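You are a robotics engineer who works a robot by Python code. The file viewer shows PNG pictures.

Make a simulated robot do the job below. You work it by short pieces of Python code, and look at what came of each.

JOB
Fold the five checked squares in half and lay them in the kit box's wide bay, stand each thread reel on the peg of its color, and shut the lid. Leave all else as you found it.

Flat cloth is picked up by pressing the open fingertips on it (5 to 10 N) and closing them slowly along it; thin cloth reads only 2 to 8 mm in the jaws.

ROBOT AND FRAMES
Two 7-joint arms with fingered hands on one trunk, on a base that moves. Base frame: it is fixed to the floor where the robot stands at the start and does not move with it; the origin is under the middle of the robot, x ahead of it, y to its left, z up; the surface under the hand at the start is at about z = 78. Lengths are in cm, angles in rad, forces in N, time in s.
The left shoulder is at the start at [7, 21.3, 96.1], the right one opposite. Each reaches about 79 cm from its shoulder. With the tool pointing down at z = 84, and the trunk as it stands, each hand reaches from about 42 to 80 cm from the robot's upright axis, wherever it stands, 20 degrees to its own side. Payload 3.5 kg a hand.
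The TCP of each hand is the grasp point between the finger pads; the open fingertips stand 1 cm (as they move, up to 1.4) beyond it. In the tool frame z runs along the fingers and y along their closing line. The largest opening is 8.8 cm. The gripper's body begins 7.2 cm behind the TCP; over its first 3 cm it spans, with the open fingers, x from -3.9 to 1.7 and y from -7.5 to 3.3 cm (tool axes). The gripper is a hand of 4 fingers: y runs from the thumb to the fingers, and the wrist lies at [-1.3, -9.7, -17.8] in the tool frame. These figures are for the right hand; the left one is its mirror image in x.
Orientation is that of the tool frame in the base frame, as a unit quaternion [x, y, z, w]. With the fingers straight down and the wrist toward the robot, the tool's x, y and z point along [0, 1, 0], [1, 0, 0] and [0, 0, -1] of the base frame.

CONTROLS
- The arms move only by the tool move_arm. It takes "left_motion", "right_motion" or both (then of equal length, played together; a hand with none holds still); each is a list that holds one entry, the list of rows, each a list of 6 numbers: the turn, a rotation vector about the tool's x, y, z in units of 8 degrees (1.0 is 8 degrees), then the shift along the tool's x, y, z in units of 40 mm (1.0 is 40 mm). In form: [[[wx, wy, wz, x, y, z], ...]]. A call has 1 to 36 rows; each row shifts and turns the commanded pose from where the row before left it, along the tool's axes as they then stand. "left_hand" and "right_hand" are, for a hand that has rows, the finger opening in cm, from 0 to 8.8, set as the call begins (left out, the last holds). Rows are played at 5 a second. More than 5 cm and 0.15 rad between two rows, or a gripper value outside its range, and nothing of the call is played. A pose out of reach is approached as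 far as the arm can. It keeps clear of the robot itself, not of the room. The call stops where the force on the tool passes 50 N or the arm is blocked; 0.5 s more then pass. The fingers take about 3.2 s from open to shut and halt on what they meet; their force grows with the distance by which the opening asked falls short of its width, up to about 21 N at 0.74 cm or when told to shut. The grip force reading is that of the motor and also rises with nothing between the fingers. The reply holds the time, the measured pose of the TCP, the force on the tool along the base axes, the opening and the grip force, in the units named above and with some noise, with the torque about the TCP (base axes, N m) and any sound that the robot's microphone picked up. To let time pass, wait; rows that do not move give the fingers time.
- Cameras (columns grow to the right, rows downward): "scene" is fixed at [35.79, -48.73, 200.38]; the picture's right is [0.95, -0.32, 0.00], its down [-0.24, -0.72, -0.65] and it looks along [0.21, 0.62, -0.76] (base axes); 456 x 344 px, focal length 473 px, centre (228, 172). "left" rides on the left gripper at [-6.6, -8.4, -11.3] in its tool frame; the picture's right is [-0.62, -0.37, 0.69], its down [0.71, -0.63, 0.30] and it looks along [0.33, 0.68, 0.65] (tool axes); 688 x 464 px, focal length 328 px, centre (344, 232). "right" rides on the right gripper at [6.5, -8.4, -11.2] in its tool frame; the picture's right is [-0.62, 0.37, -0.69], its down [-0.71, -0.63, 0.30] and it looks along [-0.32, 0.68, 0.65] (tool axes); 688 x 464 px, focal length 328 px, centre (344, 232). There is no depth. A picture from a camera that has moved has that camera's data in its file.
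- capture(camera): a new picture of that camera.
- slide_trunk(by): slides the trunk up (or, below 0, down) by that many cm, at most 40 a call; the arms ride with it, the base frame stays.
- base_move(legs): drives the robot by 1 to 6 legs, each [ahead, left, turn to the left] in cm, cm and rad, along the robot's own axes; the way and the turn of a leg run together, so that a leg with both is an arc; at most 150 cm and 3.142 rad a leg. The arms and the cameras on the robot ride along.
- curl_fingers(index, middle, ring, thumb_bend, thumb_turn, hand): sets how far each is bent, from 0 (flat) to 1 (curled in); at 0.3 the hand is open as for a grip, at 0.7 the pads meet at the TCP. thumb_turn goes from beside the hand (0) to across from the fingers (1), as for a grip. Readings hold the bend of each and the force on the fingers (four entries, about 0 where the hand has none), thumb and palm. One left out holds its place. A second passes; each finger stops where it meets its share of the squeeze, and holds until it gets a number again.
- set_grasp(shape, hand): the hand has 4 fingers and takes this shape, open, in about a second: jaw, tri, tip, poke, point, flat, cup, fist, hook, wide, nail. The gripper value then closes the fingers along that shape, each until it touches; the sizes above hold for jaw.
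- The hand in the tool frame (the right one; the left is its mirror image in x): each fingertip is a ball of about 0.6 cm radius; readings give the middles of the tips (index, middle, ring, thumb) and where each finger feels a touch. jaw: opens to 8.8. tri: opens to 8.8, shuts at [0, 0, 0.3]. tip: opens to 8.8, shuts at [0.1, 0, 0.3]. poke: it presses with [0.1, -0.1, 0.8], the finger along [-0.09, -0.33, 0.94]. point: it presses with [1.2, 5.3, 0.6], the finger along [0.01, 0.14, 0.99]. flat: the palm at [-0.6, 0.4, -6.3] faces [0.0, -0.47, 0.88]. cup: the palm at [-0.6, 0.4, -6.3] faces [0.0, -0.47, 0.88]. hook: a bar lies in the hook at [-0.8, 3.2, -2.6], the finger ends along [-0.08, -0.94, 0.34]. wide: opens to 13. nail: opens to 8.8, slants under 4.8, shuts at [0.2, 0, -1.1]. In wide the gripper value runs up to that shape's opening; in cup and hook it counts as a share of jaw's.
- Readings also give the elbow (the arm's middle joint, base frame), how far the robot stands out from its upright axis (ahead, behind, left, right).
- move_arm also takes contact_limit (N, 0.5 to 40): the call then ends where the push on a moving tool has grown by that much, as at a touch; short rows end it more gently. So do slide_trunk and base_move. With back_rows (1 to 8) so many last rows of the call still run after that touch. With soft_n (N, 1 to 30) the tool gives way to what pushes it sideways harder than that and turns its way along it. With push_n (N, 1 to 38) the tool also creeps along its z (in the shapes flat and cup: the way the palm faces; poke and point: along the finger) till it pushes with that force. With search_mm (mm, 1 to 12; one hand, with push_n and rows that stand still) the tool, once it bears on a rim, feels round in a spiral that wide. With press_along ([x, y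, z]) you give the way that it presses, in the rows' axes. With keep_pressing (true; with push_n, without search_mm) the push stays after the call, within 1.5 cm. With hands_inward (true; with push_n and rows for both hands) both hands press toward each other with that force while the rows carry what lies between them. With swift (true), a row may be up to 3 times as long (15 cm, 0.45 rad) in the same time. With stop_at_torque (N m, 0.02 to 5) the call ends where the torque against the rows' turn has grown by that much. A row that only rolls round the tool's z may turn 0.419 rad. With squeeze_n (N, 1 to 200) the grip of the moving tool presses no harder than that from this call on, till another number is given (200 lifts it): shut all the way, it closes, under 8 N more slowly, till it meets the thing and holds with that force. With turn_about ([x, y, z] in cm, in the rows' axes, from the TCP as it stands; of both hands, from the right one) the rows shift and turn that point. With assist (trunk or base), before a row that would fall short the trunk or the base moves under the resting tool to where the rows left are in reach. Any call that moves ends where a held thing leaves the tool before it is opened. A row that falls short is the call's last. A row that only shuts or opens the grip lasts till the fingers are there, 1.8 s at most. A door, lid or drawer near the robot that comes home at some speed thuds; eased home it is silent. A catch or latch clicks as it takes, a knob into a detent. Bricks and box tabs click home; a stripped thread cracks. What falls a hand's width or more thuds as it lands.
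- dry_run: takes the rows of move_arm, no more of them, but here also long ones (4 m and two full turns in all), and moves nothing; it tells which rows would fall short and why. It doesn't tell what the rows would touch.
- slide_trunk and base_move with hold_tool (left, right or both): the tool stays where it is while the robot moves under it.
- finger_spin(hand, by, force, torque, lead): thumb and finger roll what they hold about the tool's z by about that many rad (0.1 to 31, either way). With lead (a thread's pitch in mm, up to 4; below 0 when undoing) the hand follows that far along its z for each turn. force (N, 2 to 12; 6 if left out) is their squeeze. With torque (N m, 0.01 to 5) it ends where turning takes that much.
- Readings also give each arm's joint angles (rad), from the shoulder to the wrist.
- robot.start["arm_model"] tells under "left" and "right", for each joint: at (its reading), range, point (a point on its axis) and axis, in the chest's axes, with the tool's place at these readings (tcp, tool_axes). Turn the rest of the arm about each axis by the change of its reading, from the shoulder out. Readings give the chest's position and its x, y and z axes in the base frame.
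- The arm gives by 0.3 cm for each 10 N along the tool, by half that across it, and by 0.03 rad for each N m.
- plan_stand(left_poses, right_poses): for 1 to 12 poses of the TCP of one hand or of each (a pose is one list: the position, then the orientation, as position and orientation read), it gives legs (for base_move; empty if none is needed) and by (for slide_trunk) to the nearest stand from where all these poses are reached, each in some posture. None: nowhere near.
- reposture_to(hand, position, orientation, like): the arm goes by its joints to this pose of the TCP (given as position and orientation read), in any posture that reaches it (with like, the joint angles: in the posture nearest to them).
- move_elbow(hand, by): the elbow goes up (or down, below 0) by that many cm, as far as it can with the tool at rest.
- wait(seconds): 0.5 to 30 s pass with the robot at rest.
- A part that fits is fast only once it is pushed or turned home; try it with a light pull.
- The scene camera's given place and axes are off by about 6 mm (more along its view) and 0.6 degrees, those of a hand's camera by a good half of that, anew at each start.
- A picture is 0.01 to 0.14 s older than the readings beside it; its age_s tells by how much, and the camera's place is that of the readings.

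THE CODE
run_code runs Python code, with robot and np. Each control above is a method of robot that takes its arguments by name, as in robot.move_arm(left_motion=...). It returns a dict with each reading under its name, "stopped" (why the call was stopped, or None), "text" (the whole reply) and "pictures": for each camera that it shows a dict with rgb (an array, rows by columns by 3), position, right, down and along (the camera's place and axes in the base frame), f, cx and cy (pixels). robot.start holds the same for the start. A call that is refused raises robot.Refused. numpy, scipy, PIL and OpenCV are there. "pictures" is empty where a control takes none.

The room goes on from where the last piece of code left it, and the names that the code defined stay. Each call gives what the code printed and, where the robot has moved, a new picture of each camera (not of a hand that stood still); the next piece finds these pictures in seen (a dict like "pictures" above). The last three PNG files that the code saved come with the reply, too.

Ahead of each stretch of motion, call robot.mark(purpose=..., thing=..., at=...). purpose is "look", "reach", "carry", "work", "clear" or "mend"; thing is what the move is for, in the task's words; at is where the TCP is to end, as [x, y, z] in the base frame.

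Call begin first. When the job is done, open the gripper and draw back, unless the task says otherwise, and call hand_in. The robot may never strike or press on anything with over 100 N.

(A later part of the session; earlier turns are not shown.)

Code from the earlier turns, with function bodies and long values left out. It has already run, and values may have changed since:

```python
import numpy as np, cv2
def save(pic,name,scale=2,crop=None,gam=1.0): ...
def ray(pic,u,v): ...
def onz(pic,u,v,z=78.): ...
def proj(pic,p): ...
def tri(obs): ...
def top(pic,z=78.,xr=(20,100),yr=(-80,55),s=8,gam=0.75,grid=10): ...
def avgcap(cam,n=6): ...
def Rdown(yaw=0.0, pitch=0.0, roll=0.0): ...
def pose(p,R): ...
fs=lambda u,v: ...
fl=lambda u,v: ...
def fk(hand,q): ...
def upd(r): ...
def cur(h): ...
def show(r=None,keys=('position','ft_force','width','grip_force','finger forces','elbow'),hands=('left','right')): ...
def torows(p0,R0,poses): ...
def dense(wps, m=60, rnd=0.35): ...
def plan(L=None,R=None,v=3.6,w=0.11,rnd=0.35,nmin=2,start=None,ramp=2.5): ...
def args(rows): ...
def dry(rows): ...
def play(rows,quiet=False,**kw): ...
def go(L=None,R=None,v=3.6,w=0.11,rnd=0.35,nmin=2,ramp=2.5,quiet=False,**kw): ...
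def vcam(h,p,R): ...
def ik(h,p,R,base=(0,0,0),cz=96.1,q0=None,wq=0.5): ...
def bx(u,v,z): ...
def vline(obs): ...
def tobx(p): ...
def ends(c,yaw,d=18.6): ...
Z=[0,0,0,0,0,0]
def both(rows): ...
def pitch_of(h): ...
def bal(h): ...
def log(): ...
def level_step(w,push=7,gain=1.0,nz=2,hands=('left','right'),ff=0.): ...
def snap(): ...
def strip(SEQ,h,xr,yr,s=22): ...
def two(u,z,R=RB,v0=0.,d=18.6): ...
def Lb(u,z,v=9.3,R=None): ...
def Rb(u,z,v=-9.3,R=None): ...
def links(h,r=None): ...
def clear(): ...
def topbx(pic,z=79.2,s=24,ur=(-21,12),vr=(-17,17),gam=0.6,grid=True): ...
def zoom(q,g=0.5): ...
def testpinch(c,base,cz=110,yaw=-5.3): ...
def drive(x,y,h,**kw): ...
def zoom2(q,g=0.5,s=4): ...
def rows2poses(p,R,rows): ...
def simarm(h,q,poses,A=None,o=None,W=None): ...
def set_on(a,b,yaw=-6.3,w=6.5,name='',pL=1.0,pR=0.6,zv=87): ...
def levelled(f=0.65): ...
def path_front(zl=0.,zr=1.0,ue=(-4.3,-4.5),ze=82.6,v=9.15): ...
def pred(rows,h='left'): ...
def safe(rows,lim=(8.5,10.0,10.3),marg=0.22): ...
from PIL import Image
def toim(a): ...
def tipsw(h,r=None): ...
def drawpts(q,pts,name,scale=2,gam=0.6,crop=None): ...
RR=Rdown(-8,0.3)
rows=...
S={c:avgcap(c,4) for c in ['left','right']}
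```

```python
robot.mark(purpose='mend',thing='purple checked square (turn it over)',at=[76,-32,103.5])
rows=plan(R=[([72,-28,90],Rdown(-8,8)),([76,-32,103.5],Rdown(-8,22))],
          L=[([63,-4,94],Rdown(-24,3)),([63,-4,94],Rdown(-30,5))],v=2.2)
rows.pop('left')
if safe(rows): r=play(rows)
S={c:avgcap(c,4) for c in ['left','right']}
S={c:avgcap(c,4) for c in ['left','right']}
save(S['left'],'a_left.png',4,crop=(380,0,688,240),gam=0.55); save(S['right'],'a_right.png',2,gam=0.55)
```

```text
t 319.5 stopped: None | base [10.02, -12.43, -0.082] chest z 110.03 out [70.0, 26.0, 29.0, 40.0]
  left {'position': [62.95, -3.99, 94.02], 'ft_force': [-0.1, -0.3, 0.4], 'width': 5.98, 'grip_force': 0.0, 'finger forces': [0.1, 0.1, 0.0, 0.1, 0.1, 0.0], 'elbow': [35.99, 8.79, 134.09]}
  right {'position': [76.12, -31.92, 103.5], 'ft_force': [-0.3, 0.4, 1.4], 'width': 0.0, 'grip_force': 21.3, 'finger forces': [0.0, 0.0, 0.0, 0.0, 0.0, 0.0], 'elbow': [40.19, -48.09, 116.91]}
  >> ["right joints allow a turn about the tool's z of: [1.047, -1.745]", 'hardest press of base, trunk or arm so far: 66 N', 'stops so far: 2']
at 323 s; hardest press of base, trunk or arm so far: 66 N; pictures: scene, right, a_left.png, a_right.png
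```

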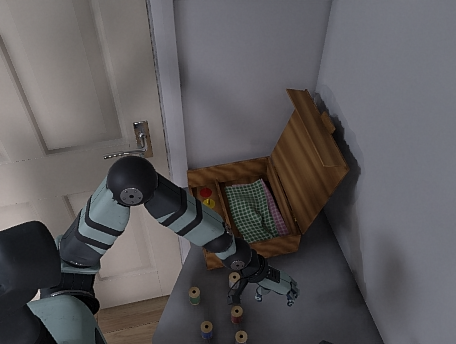

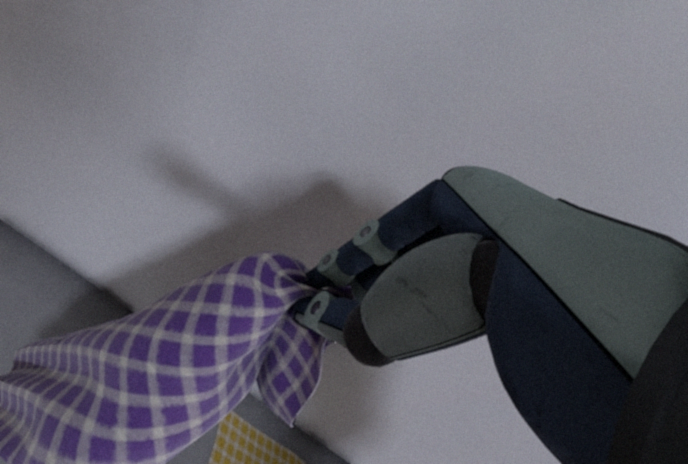

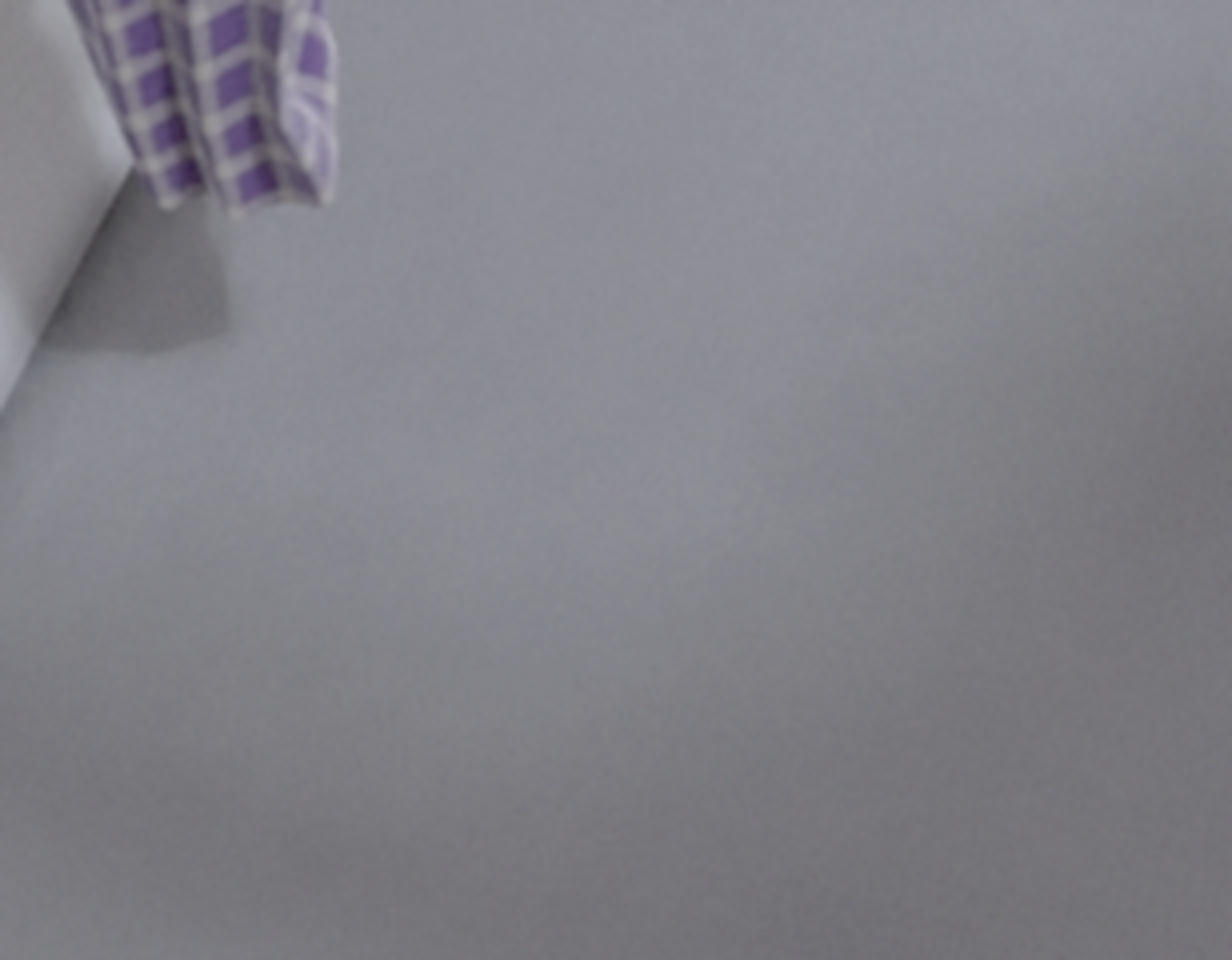

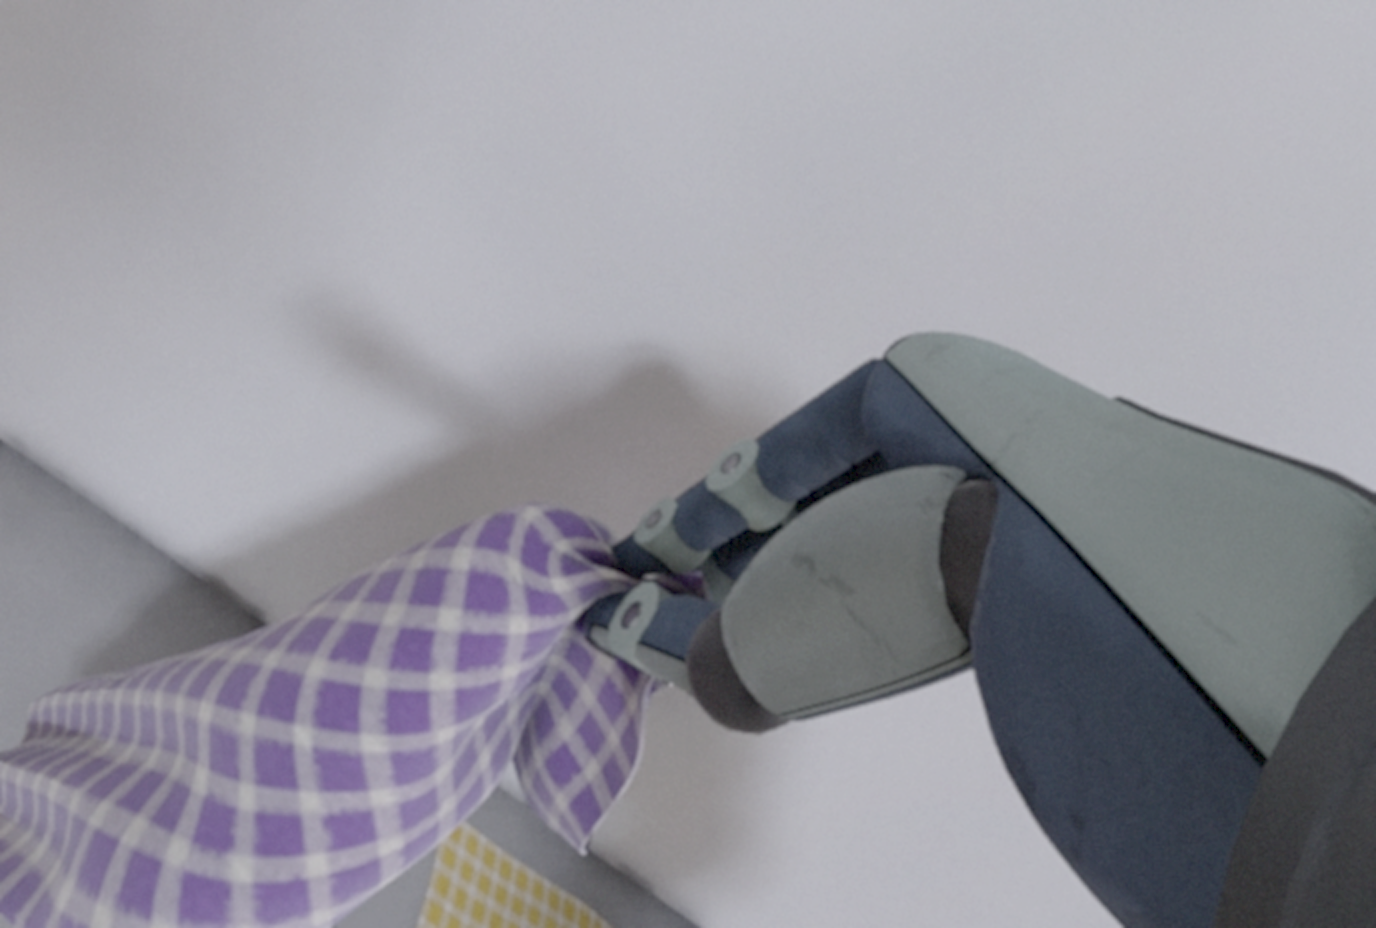

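```python
robot.mark(purpose='mend',thing='purple checked square (turn it over)',at=[78,-10.5,81.5])
RR=Rdown(-8,5)
rows=plan(R=[([76.3,-30.5,100.5],Rdown(-8,20)),([76.8,-27.5,98],Rdown(-8,17)),([77.5,-22,93.3],Rdown(-8,13)),([78,-15.5,86.8],Rdown(-8,9)),([78,-10.5,81.8],RR)],
          L=[([63,-3,94],Rdown(-24,1)),([63,-1,94],Rdown(-24,1)),([63,2,94],Rdown(-24,1)),([63,5,94],Rdown(-24,1)),([63,7,94],Rdown(-26,1))],v=2.0)
if safe(rows): r=play(rows)
S={c:avgcap(c,4) for c in ['left','right']}
save(S['left'],'a_left.png',4,crop=(380,0,688,240),gam=0.55); save(S['right'],'a_right.png',2,gam=0.55)
```

```text
pred max v [-18.2 -19.  -20.4] end q [ 2.66  0.33 -0.07  2.03 -0.13 -0.05 -0.62] least margin 0.31 at j1
t 327.9 stopped: None | base [10.02, -12.43, -0.082] chest z 110.16 out [71.0, 26.0, 37.0, 28.0]
  left {'position': [63.08, 6.95, 94.03], 'ft_force': [0.0, -0.5, 0.2], 'width': 5.98, 'grip_force': 0.1, 'finger forces': [0.1, 0.0, 0.1, 0.0, 0.0, 0.0], 'elbow': [34.8, 16.38, 133.7]}
  right {'position': [78.15, -10.44, 81.68], 'ft_force': [-0.6, -0.1, 0.7], 'width': 0.0, 'grip_force': 20.9, 'finger forces': [0.0, 0.0, 0.0, 0.0, 0.0, 0.1], 'elbow': [41.91, -22.19, 106.49]}
  >> ["left joints allow a turn about the tool's z of: [3.491, -4.363]", "right joints allow a turn about the tool's z of: [0.0, -0.524]", 'hardest press of base, trunk or arm so far: 66 N', 'stops so far: 2']
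at 328 s; hardest press of base, trunk or arm so far: 66 N; pictures: scene, right, left, a_left.png, a_right.png
```

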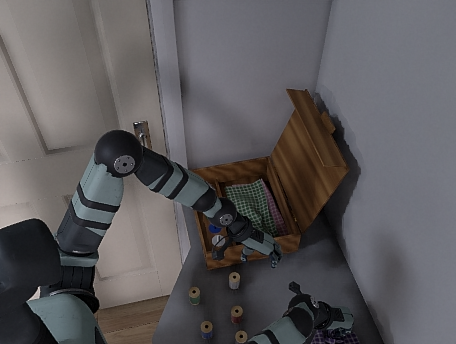

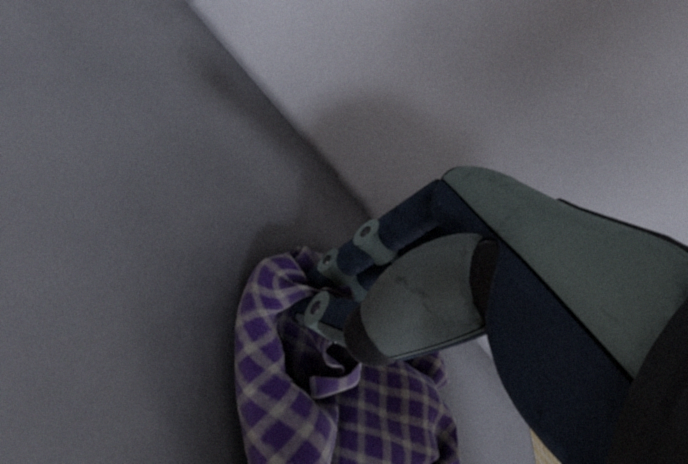

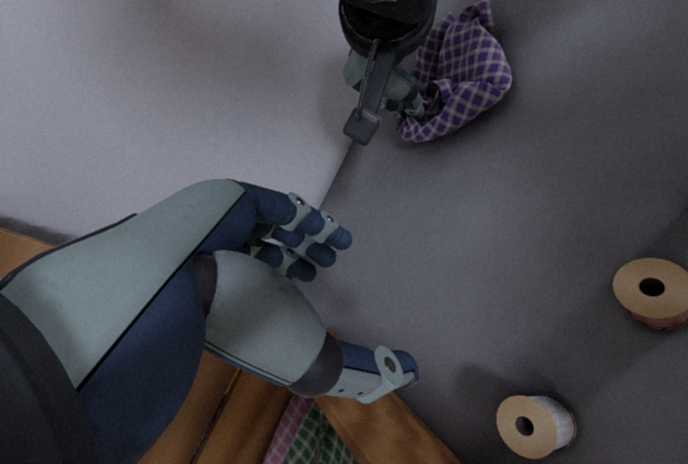

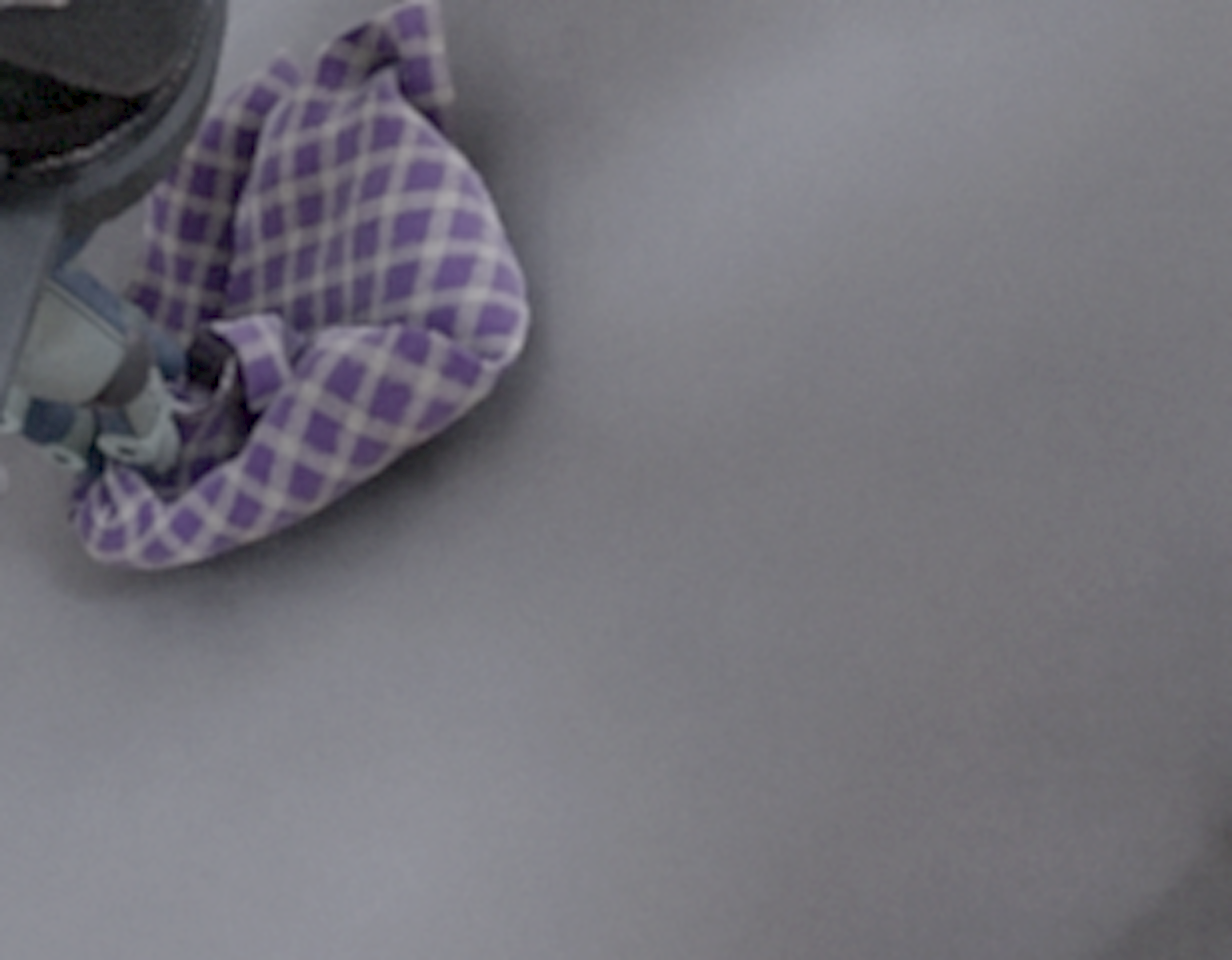

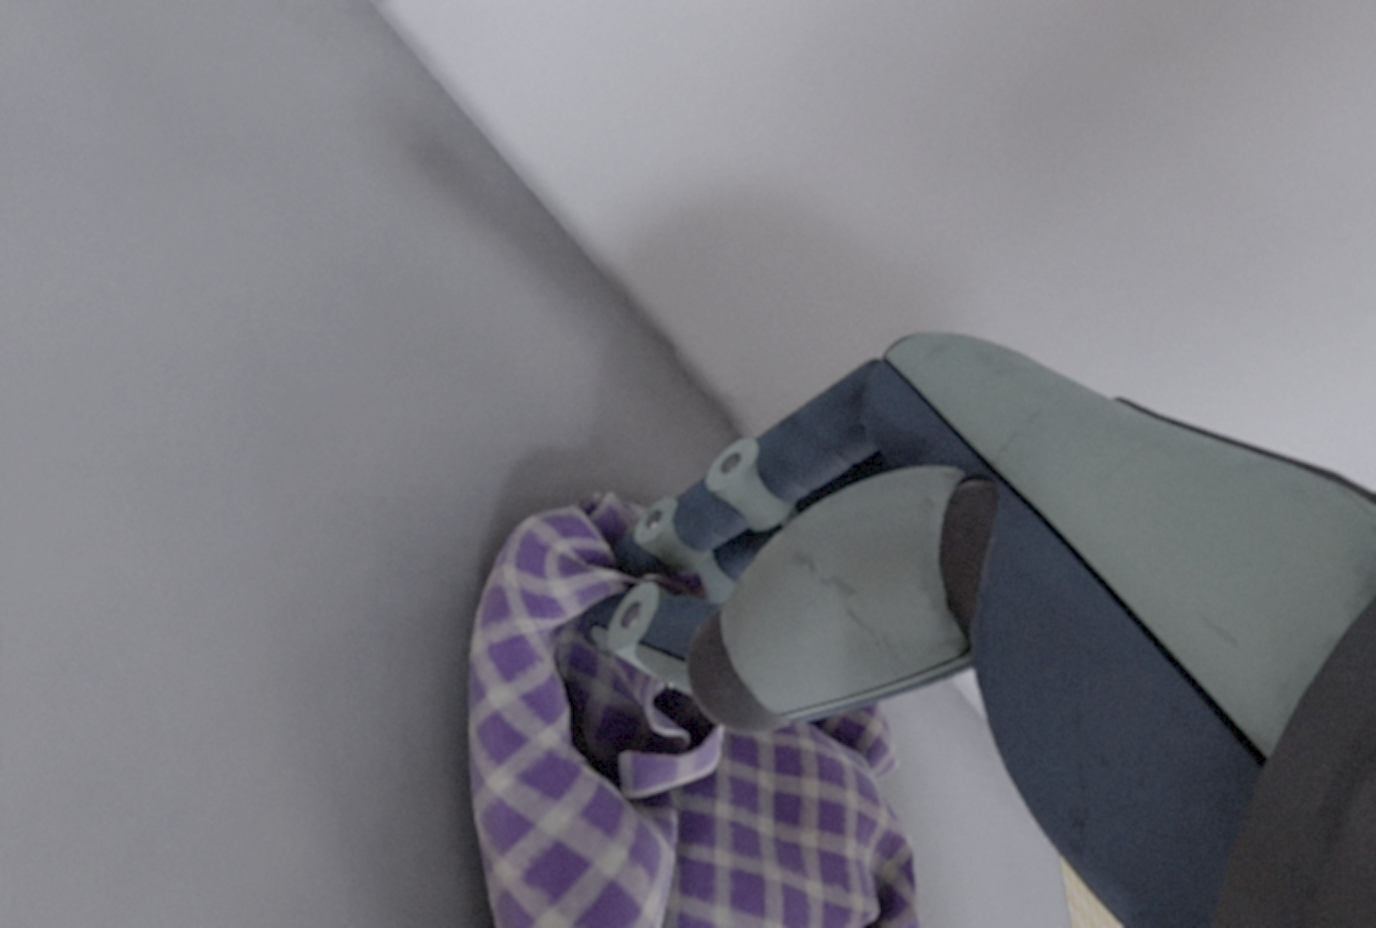

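```python
robot.mark(purpose='mend',thing='purple checked square (let go)',at=[68,-28,95])
r=upd(robot.move_arm(right_motion=[[Z]*5],right_hand=2.6))
rows=plan(R=[([78,-10,87],Rdown(-8,5)),([74,-16,92],Rdown(-8,3)),([68,-28,94],Rdown(0,0))],
          L=[([63,7,94],Rdown(-26,1)),([63,4,94],Rdown(-26,1)),([64,-4,94],Rdown(-30,3))],v=2.4)
if safe(rows): r=play(rows)
S={c:avgcap(c,4) for c in ['left','right']}
save(S['left'],'a_left.png',4,crop=(360,0,688,280),gam=0.55); save(S['right'],'a_right.png',3,crop=(0,0,440,400),gam=0.55)
a=top(S['left'],z=79.5,xr=(62,88),yr=(-38,-4),s=22,gam=0.6,grid=5); b=top(S['right'],z=79.5,xr=(62,88),yr=(-38,-4),s=22,gam=0.6,grid=5)
Image.fromarray(np.vstack([a,b])).save('t_l.png')
```

```text
pred max v [-18.2 -19.  -20.5] end q [ 2.57  0.13  0.16  1.98 -0.08  0.04 -0.42] least margin 0.31 at j1
t 333.5 stopped: None | base [10.02, -12.43, -0.082] chest z 110.02 out [64.0, 26.0, 30.0, 39.0]
  left {'position': [63.95, -4.07, 94.0], 'ft_force': [0.2, -0.4, 0.4], 'width': 5.98, 'grip_force': 0.1, 'finger forces': [0.0, 0.0, 0.1, 0.1, 0.1, 0.1], 'elbow': [36.89, 9.99, 133.39]}
  right {'position': [67.85, -28.18, 94.07], 'ft_force': [-0.3, 0.1, 0.4], 'width': 2.75, 'grip_force': 0.1, 'finger forces': [0.1, 0.1, 0.0, 0.0, 0.0, 0.1], 'elbow': [40.41, -47.5, 117.51]}
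  >> ["left joints allow a turn about the tool's z of: [3.665, -1.222]", "right joints allow a turn about the tool's z of: [1.222, -2.094]", 'hardest press of base, trunk or arm so far: 66 N', 'stops so far: 2']
at 334 s; hardest press of base, trunk or arm so far: 66 N; pictures: scene, right, left, a_left.png, a_right.png, t_l.png
```

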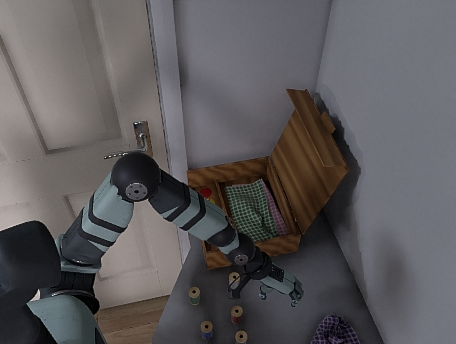

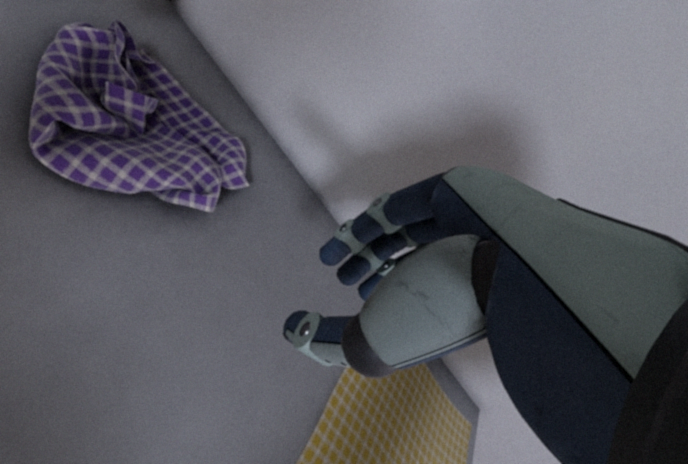

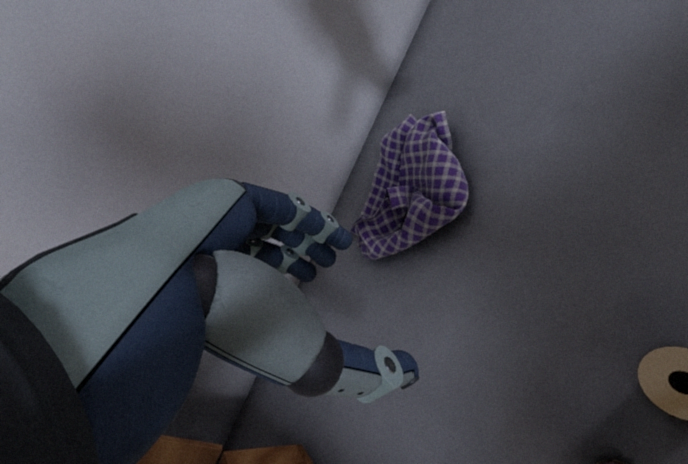

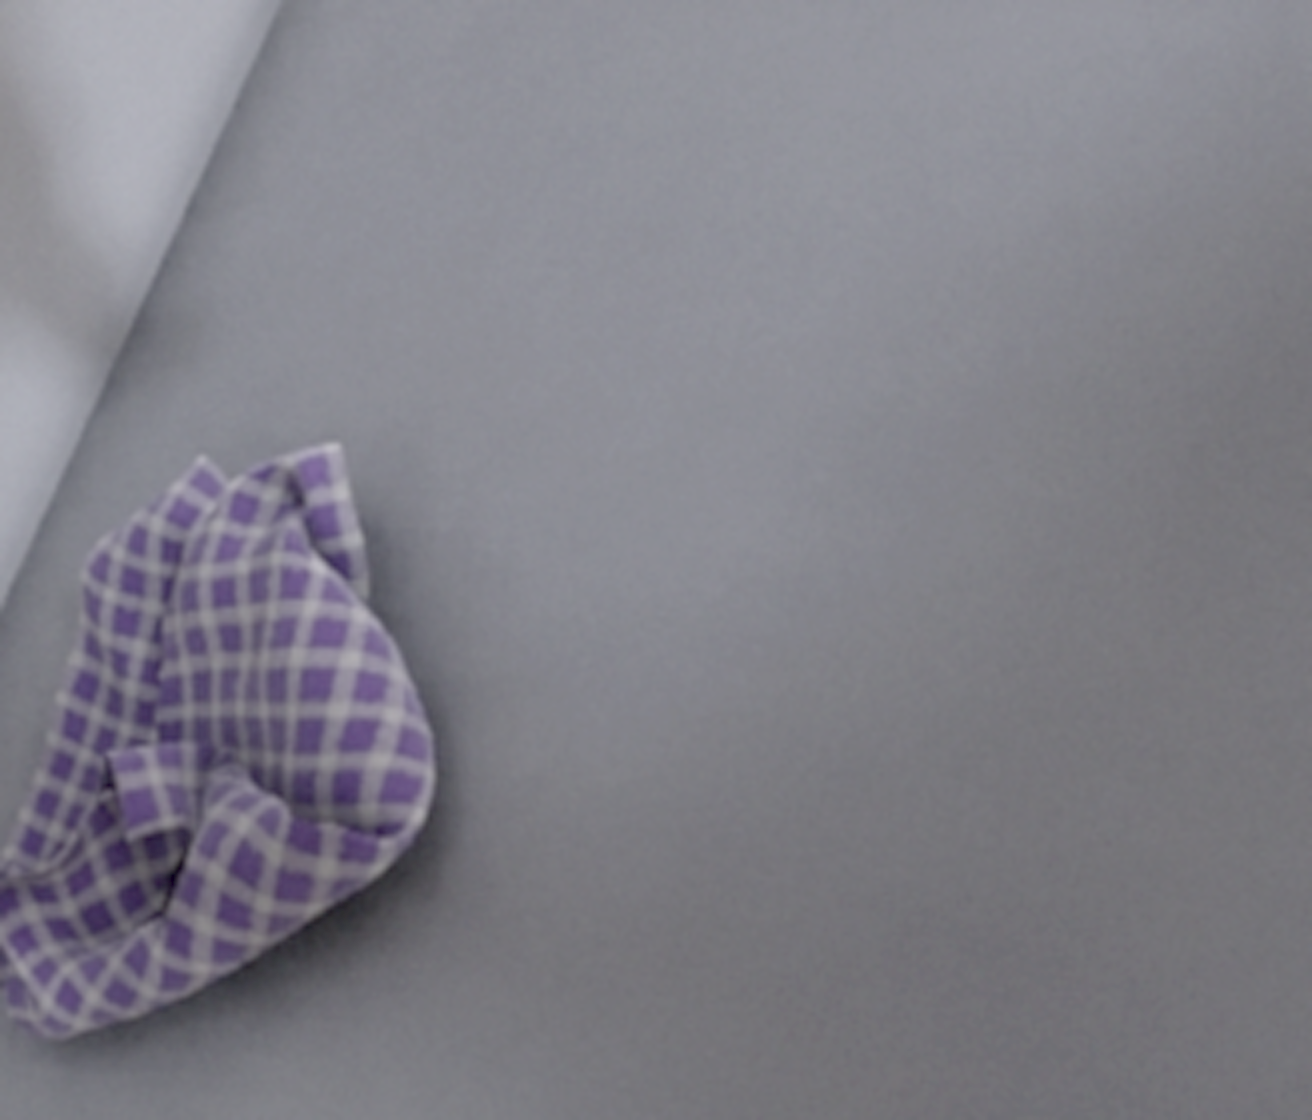

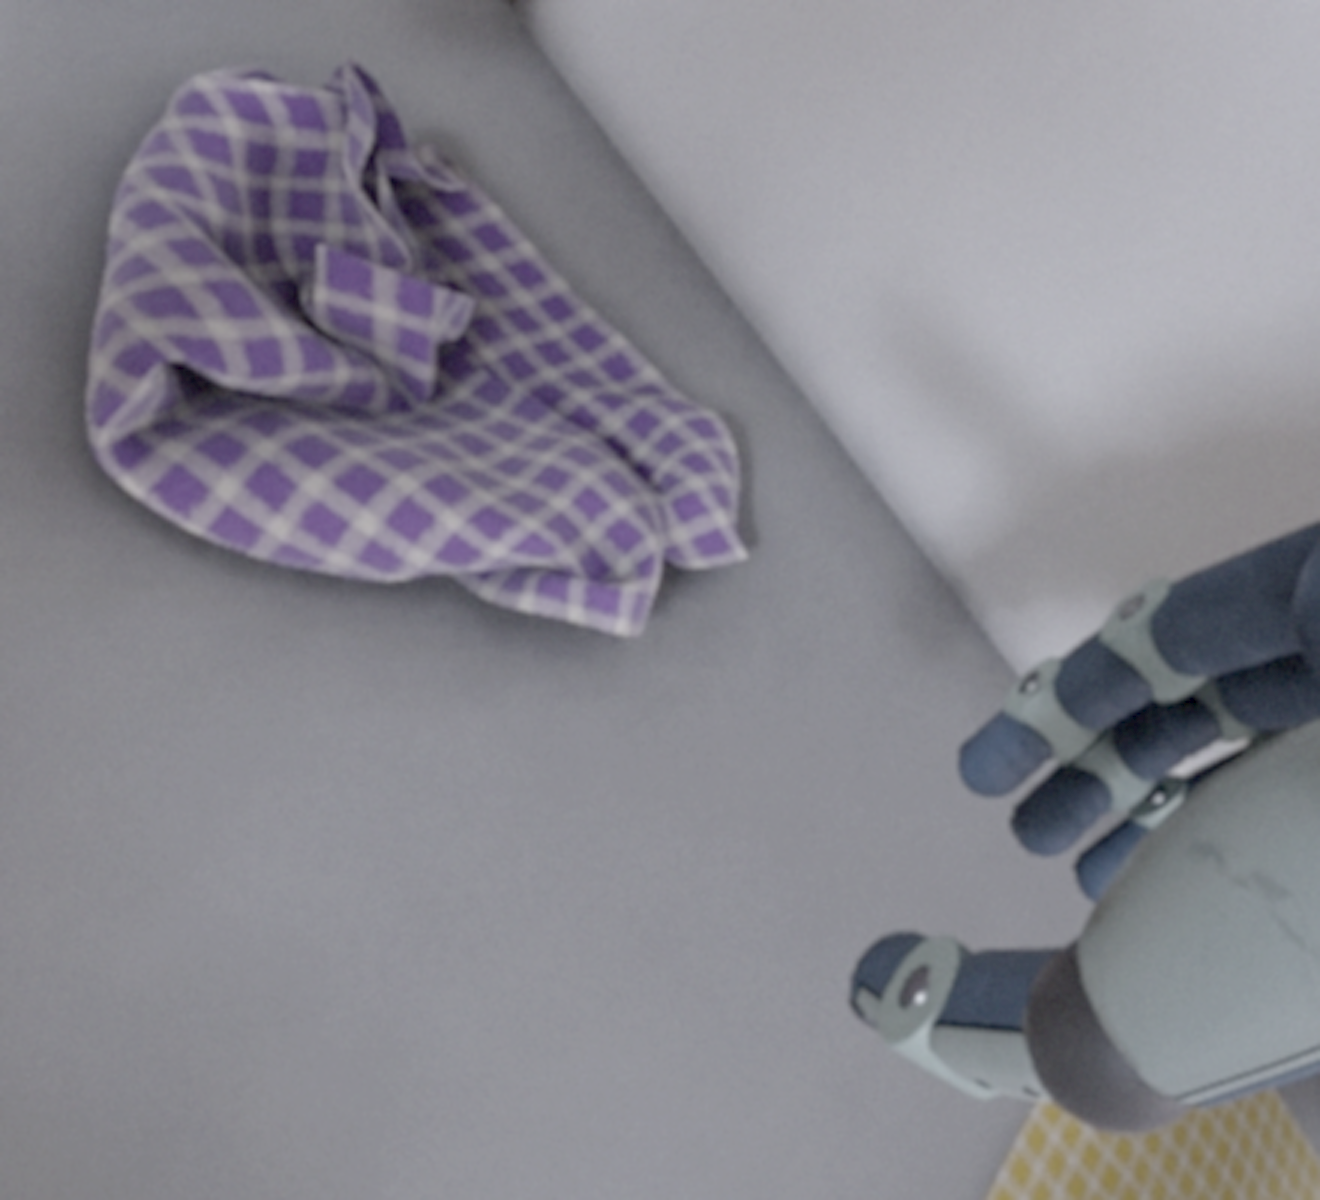

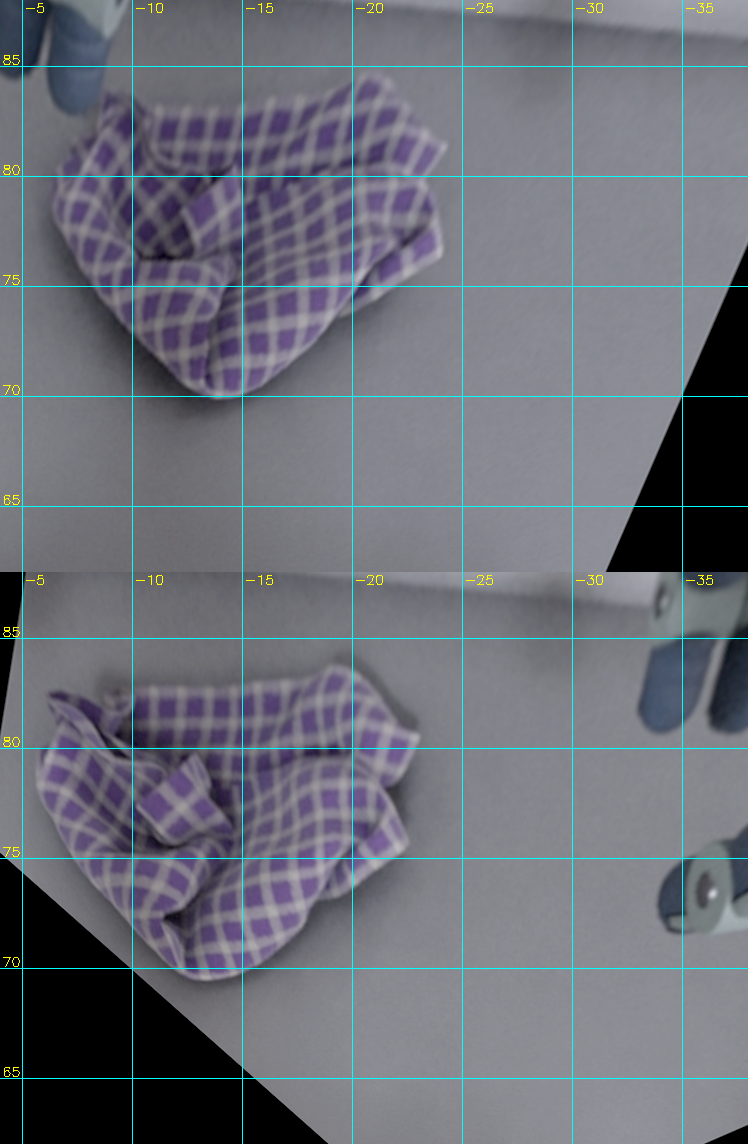

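```python
robot.mark(purpose='mend',thing='purple checked square (reach its corners)',at=[78,-26,86])
rows=plan(R=[([77,-26,86.5],Rdown(10,0))],L=[([75,-3,87],Rdown(-30,0))],v=2.4)
if safe(rows): r=play(rows,left_hand=4.0)
S2={c:avgcap(c,5) for c in ['left','right']}
save(S2['left'],'a_left.png',3,crop=(320,0,688,400),gam=0.5); save(S2['right'],'a_right.png',3,crop=(0,0,440,400),gam=0.5)
```

```text
pred max v [-24.6 -27.1 -28.8] end q [ 2.14  0.11  0.15  1.38 -0.12 -0.19 -0.45] least margin 0.41 at j1
t 335.6 stopped: None | base [10.02, -12.43, -0.082] chest z 110.03 out [73.0, 26.0, 30.0, 32.0]
  left {'position': [75.03, -2.97, 86.93], 'ft_force': [0.0, -0.3, 0.5], 'width': 4.0, 'grip_force': 0.1, 'finger forces': [0.0, 0.1, 0.0, 0.1, 0.1, 0.0], 'elbow': [44.89, 9.12, 123.79]}
  right {'position': [76.97, -25.92, 86.52], 'ft_force': [-0.4, 0.0, 0.3], 'width': 2.75, 'grip_force': 0.0, 'finger forces': [0.1, 0.0, 0.0, 0.1, 0.0, 0.0], 'elbow': [43.8, -40.49, 112.78]}
  >> ["left joints allow a turn about the tool's z of: [1.047, -1.571]", "right joints allow a turn about the tool's z of: [0.698, -0.873]", 'hardest press of base, trunk or arm so far: 66 N', 'stops so far: 2']
at 336 s; hardest press of base, trunk or arm so far: 66 N; pictures: scene, right, left, a_left.png, a_right.png
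```

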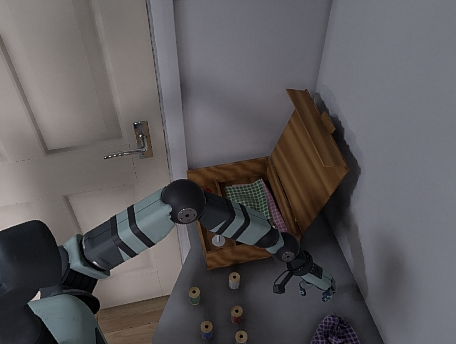

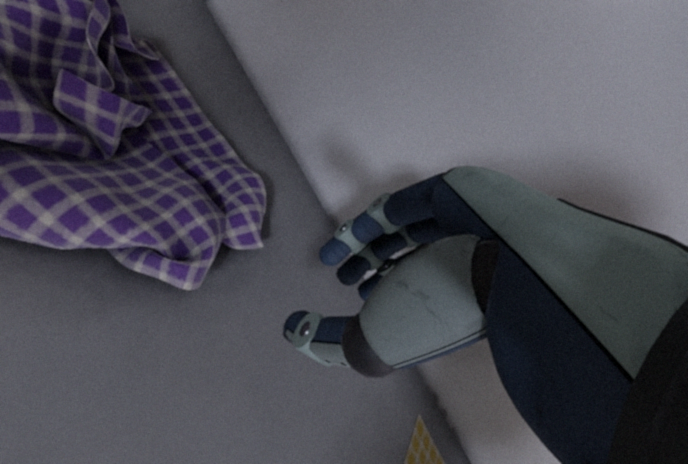

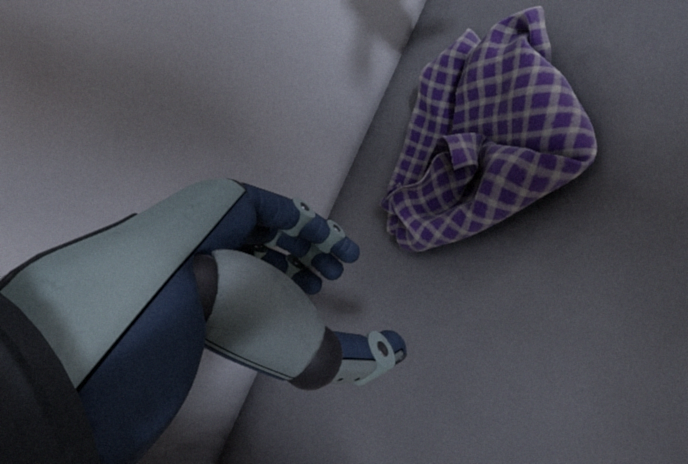

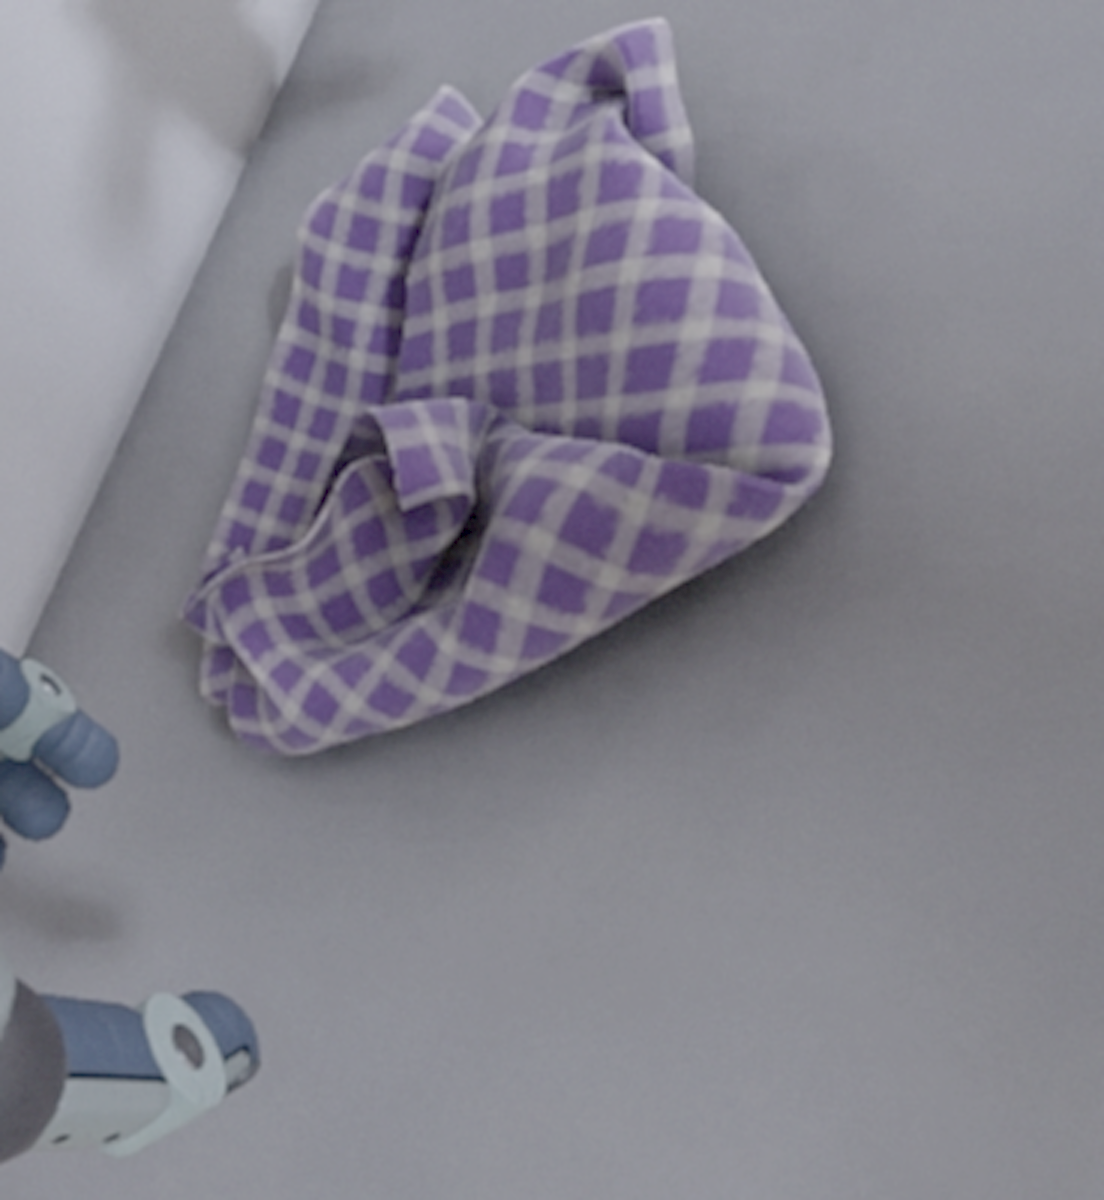

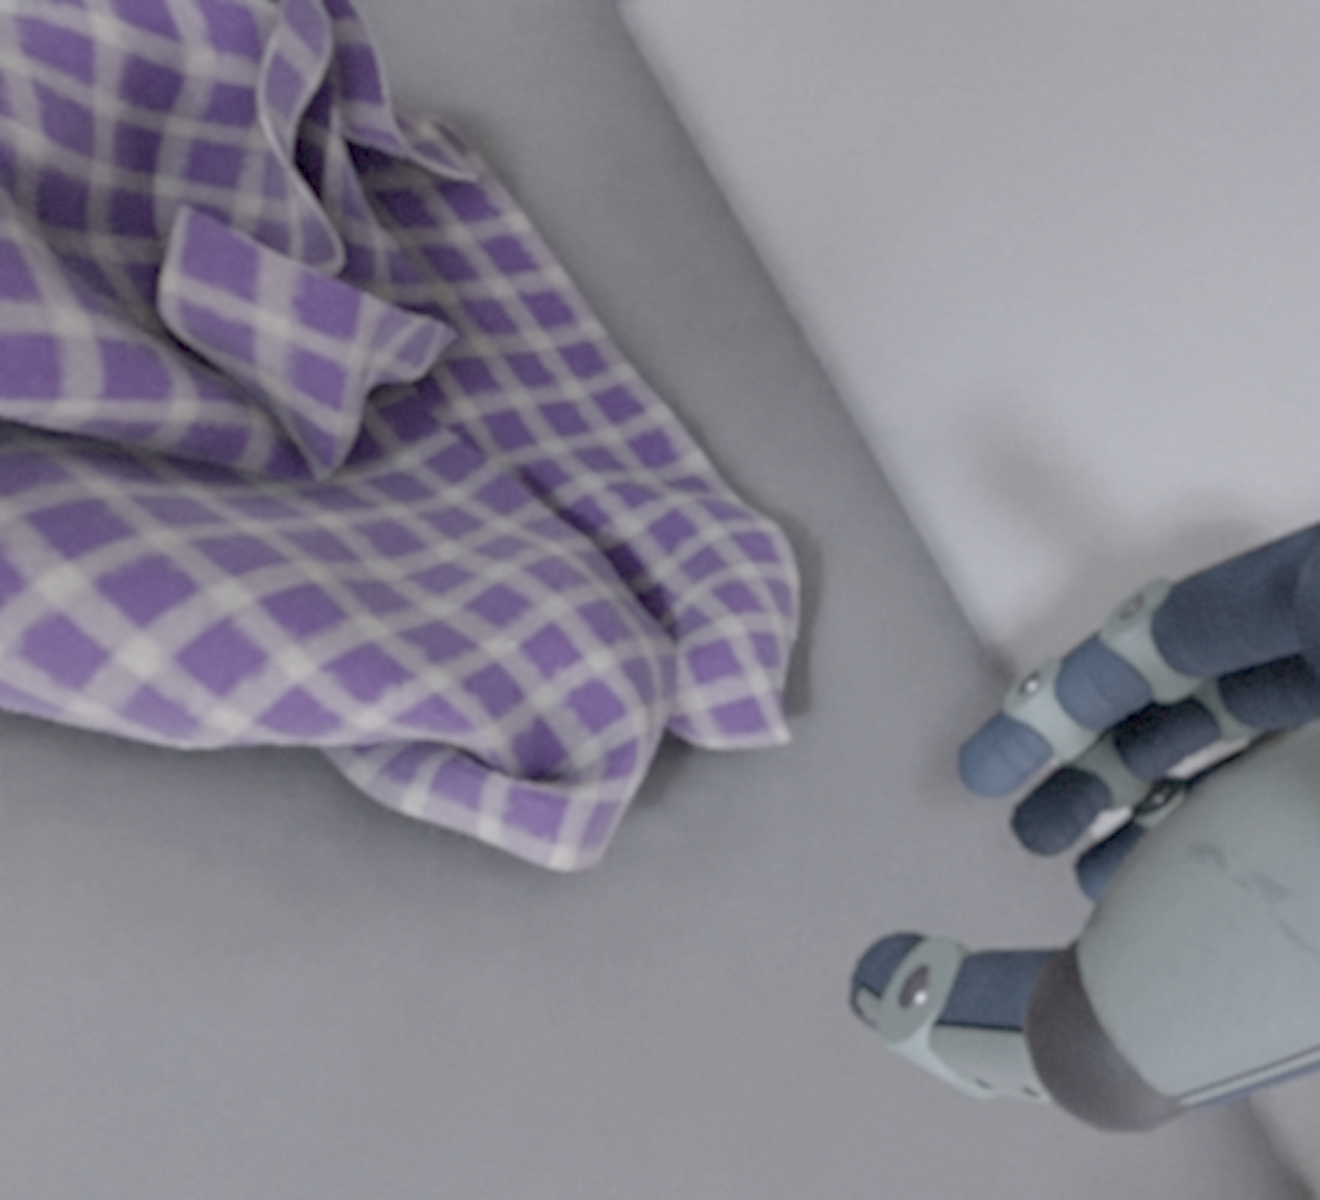

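```python
L_,R_=S2['left'],S2['right']
print('tip',tri([(L_,320+447/3,87/3),(R_,790/3,740/3)]))
print('bump',tri([(L_,320+305/3,220/3),(R_,778/3,522/3)]))
print('near tip',tri([(L_,320+665/3,20/3),(R_,590/3,866/3)]))
print('tab',tri([(L_,320+403/3,508/3),(R_,183/3,207/3)]), tri([(L_,320+370/3,408/3),(R_,457/3,335/3)]))
save(R_,'a_right.png',9,crop=(170,130,290,300),gam=0.5)
save(L_,'a_left.png',9,crop=(400,0,560,130),gam=0.5)
```

```text
tip (array([ 79.49, -23.05,  80.89]), array([0.11, 0.11]))
bump (array([ 81.7 , -19.28,  81.77]), array([0.03, 0.03]))
near tip (array([ 74.44, -22.55,  81.39]), array([0.01, 0.01]))
tab (array([ 75.65, -11.48,  82.14]), array([0.12, 0.12])) (array([ 78.03, -14.05,  81.65]), array([0.16, 0.16]))
at 336 s; hardest press of base, trunk or arm so far: 66 N; pictures: a_right.png, a_left.png
```

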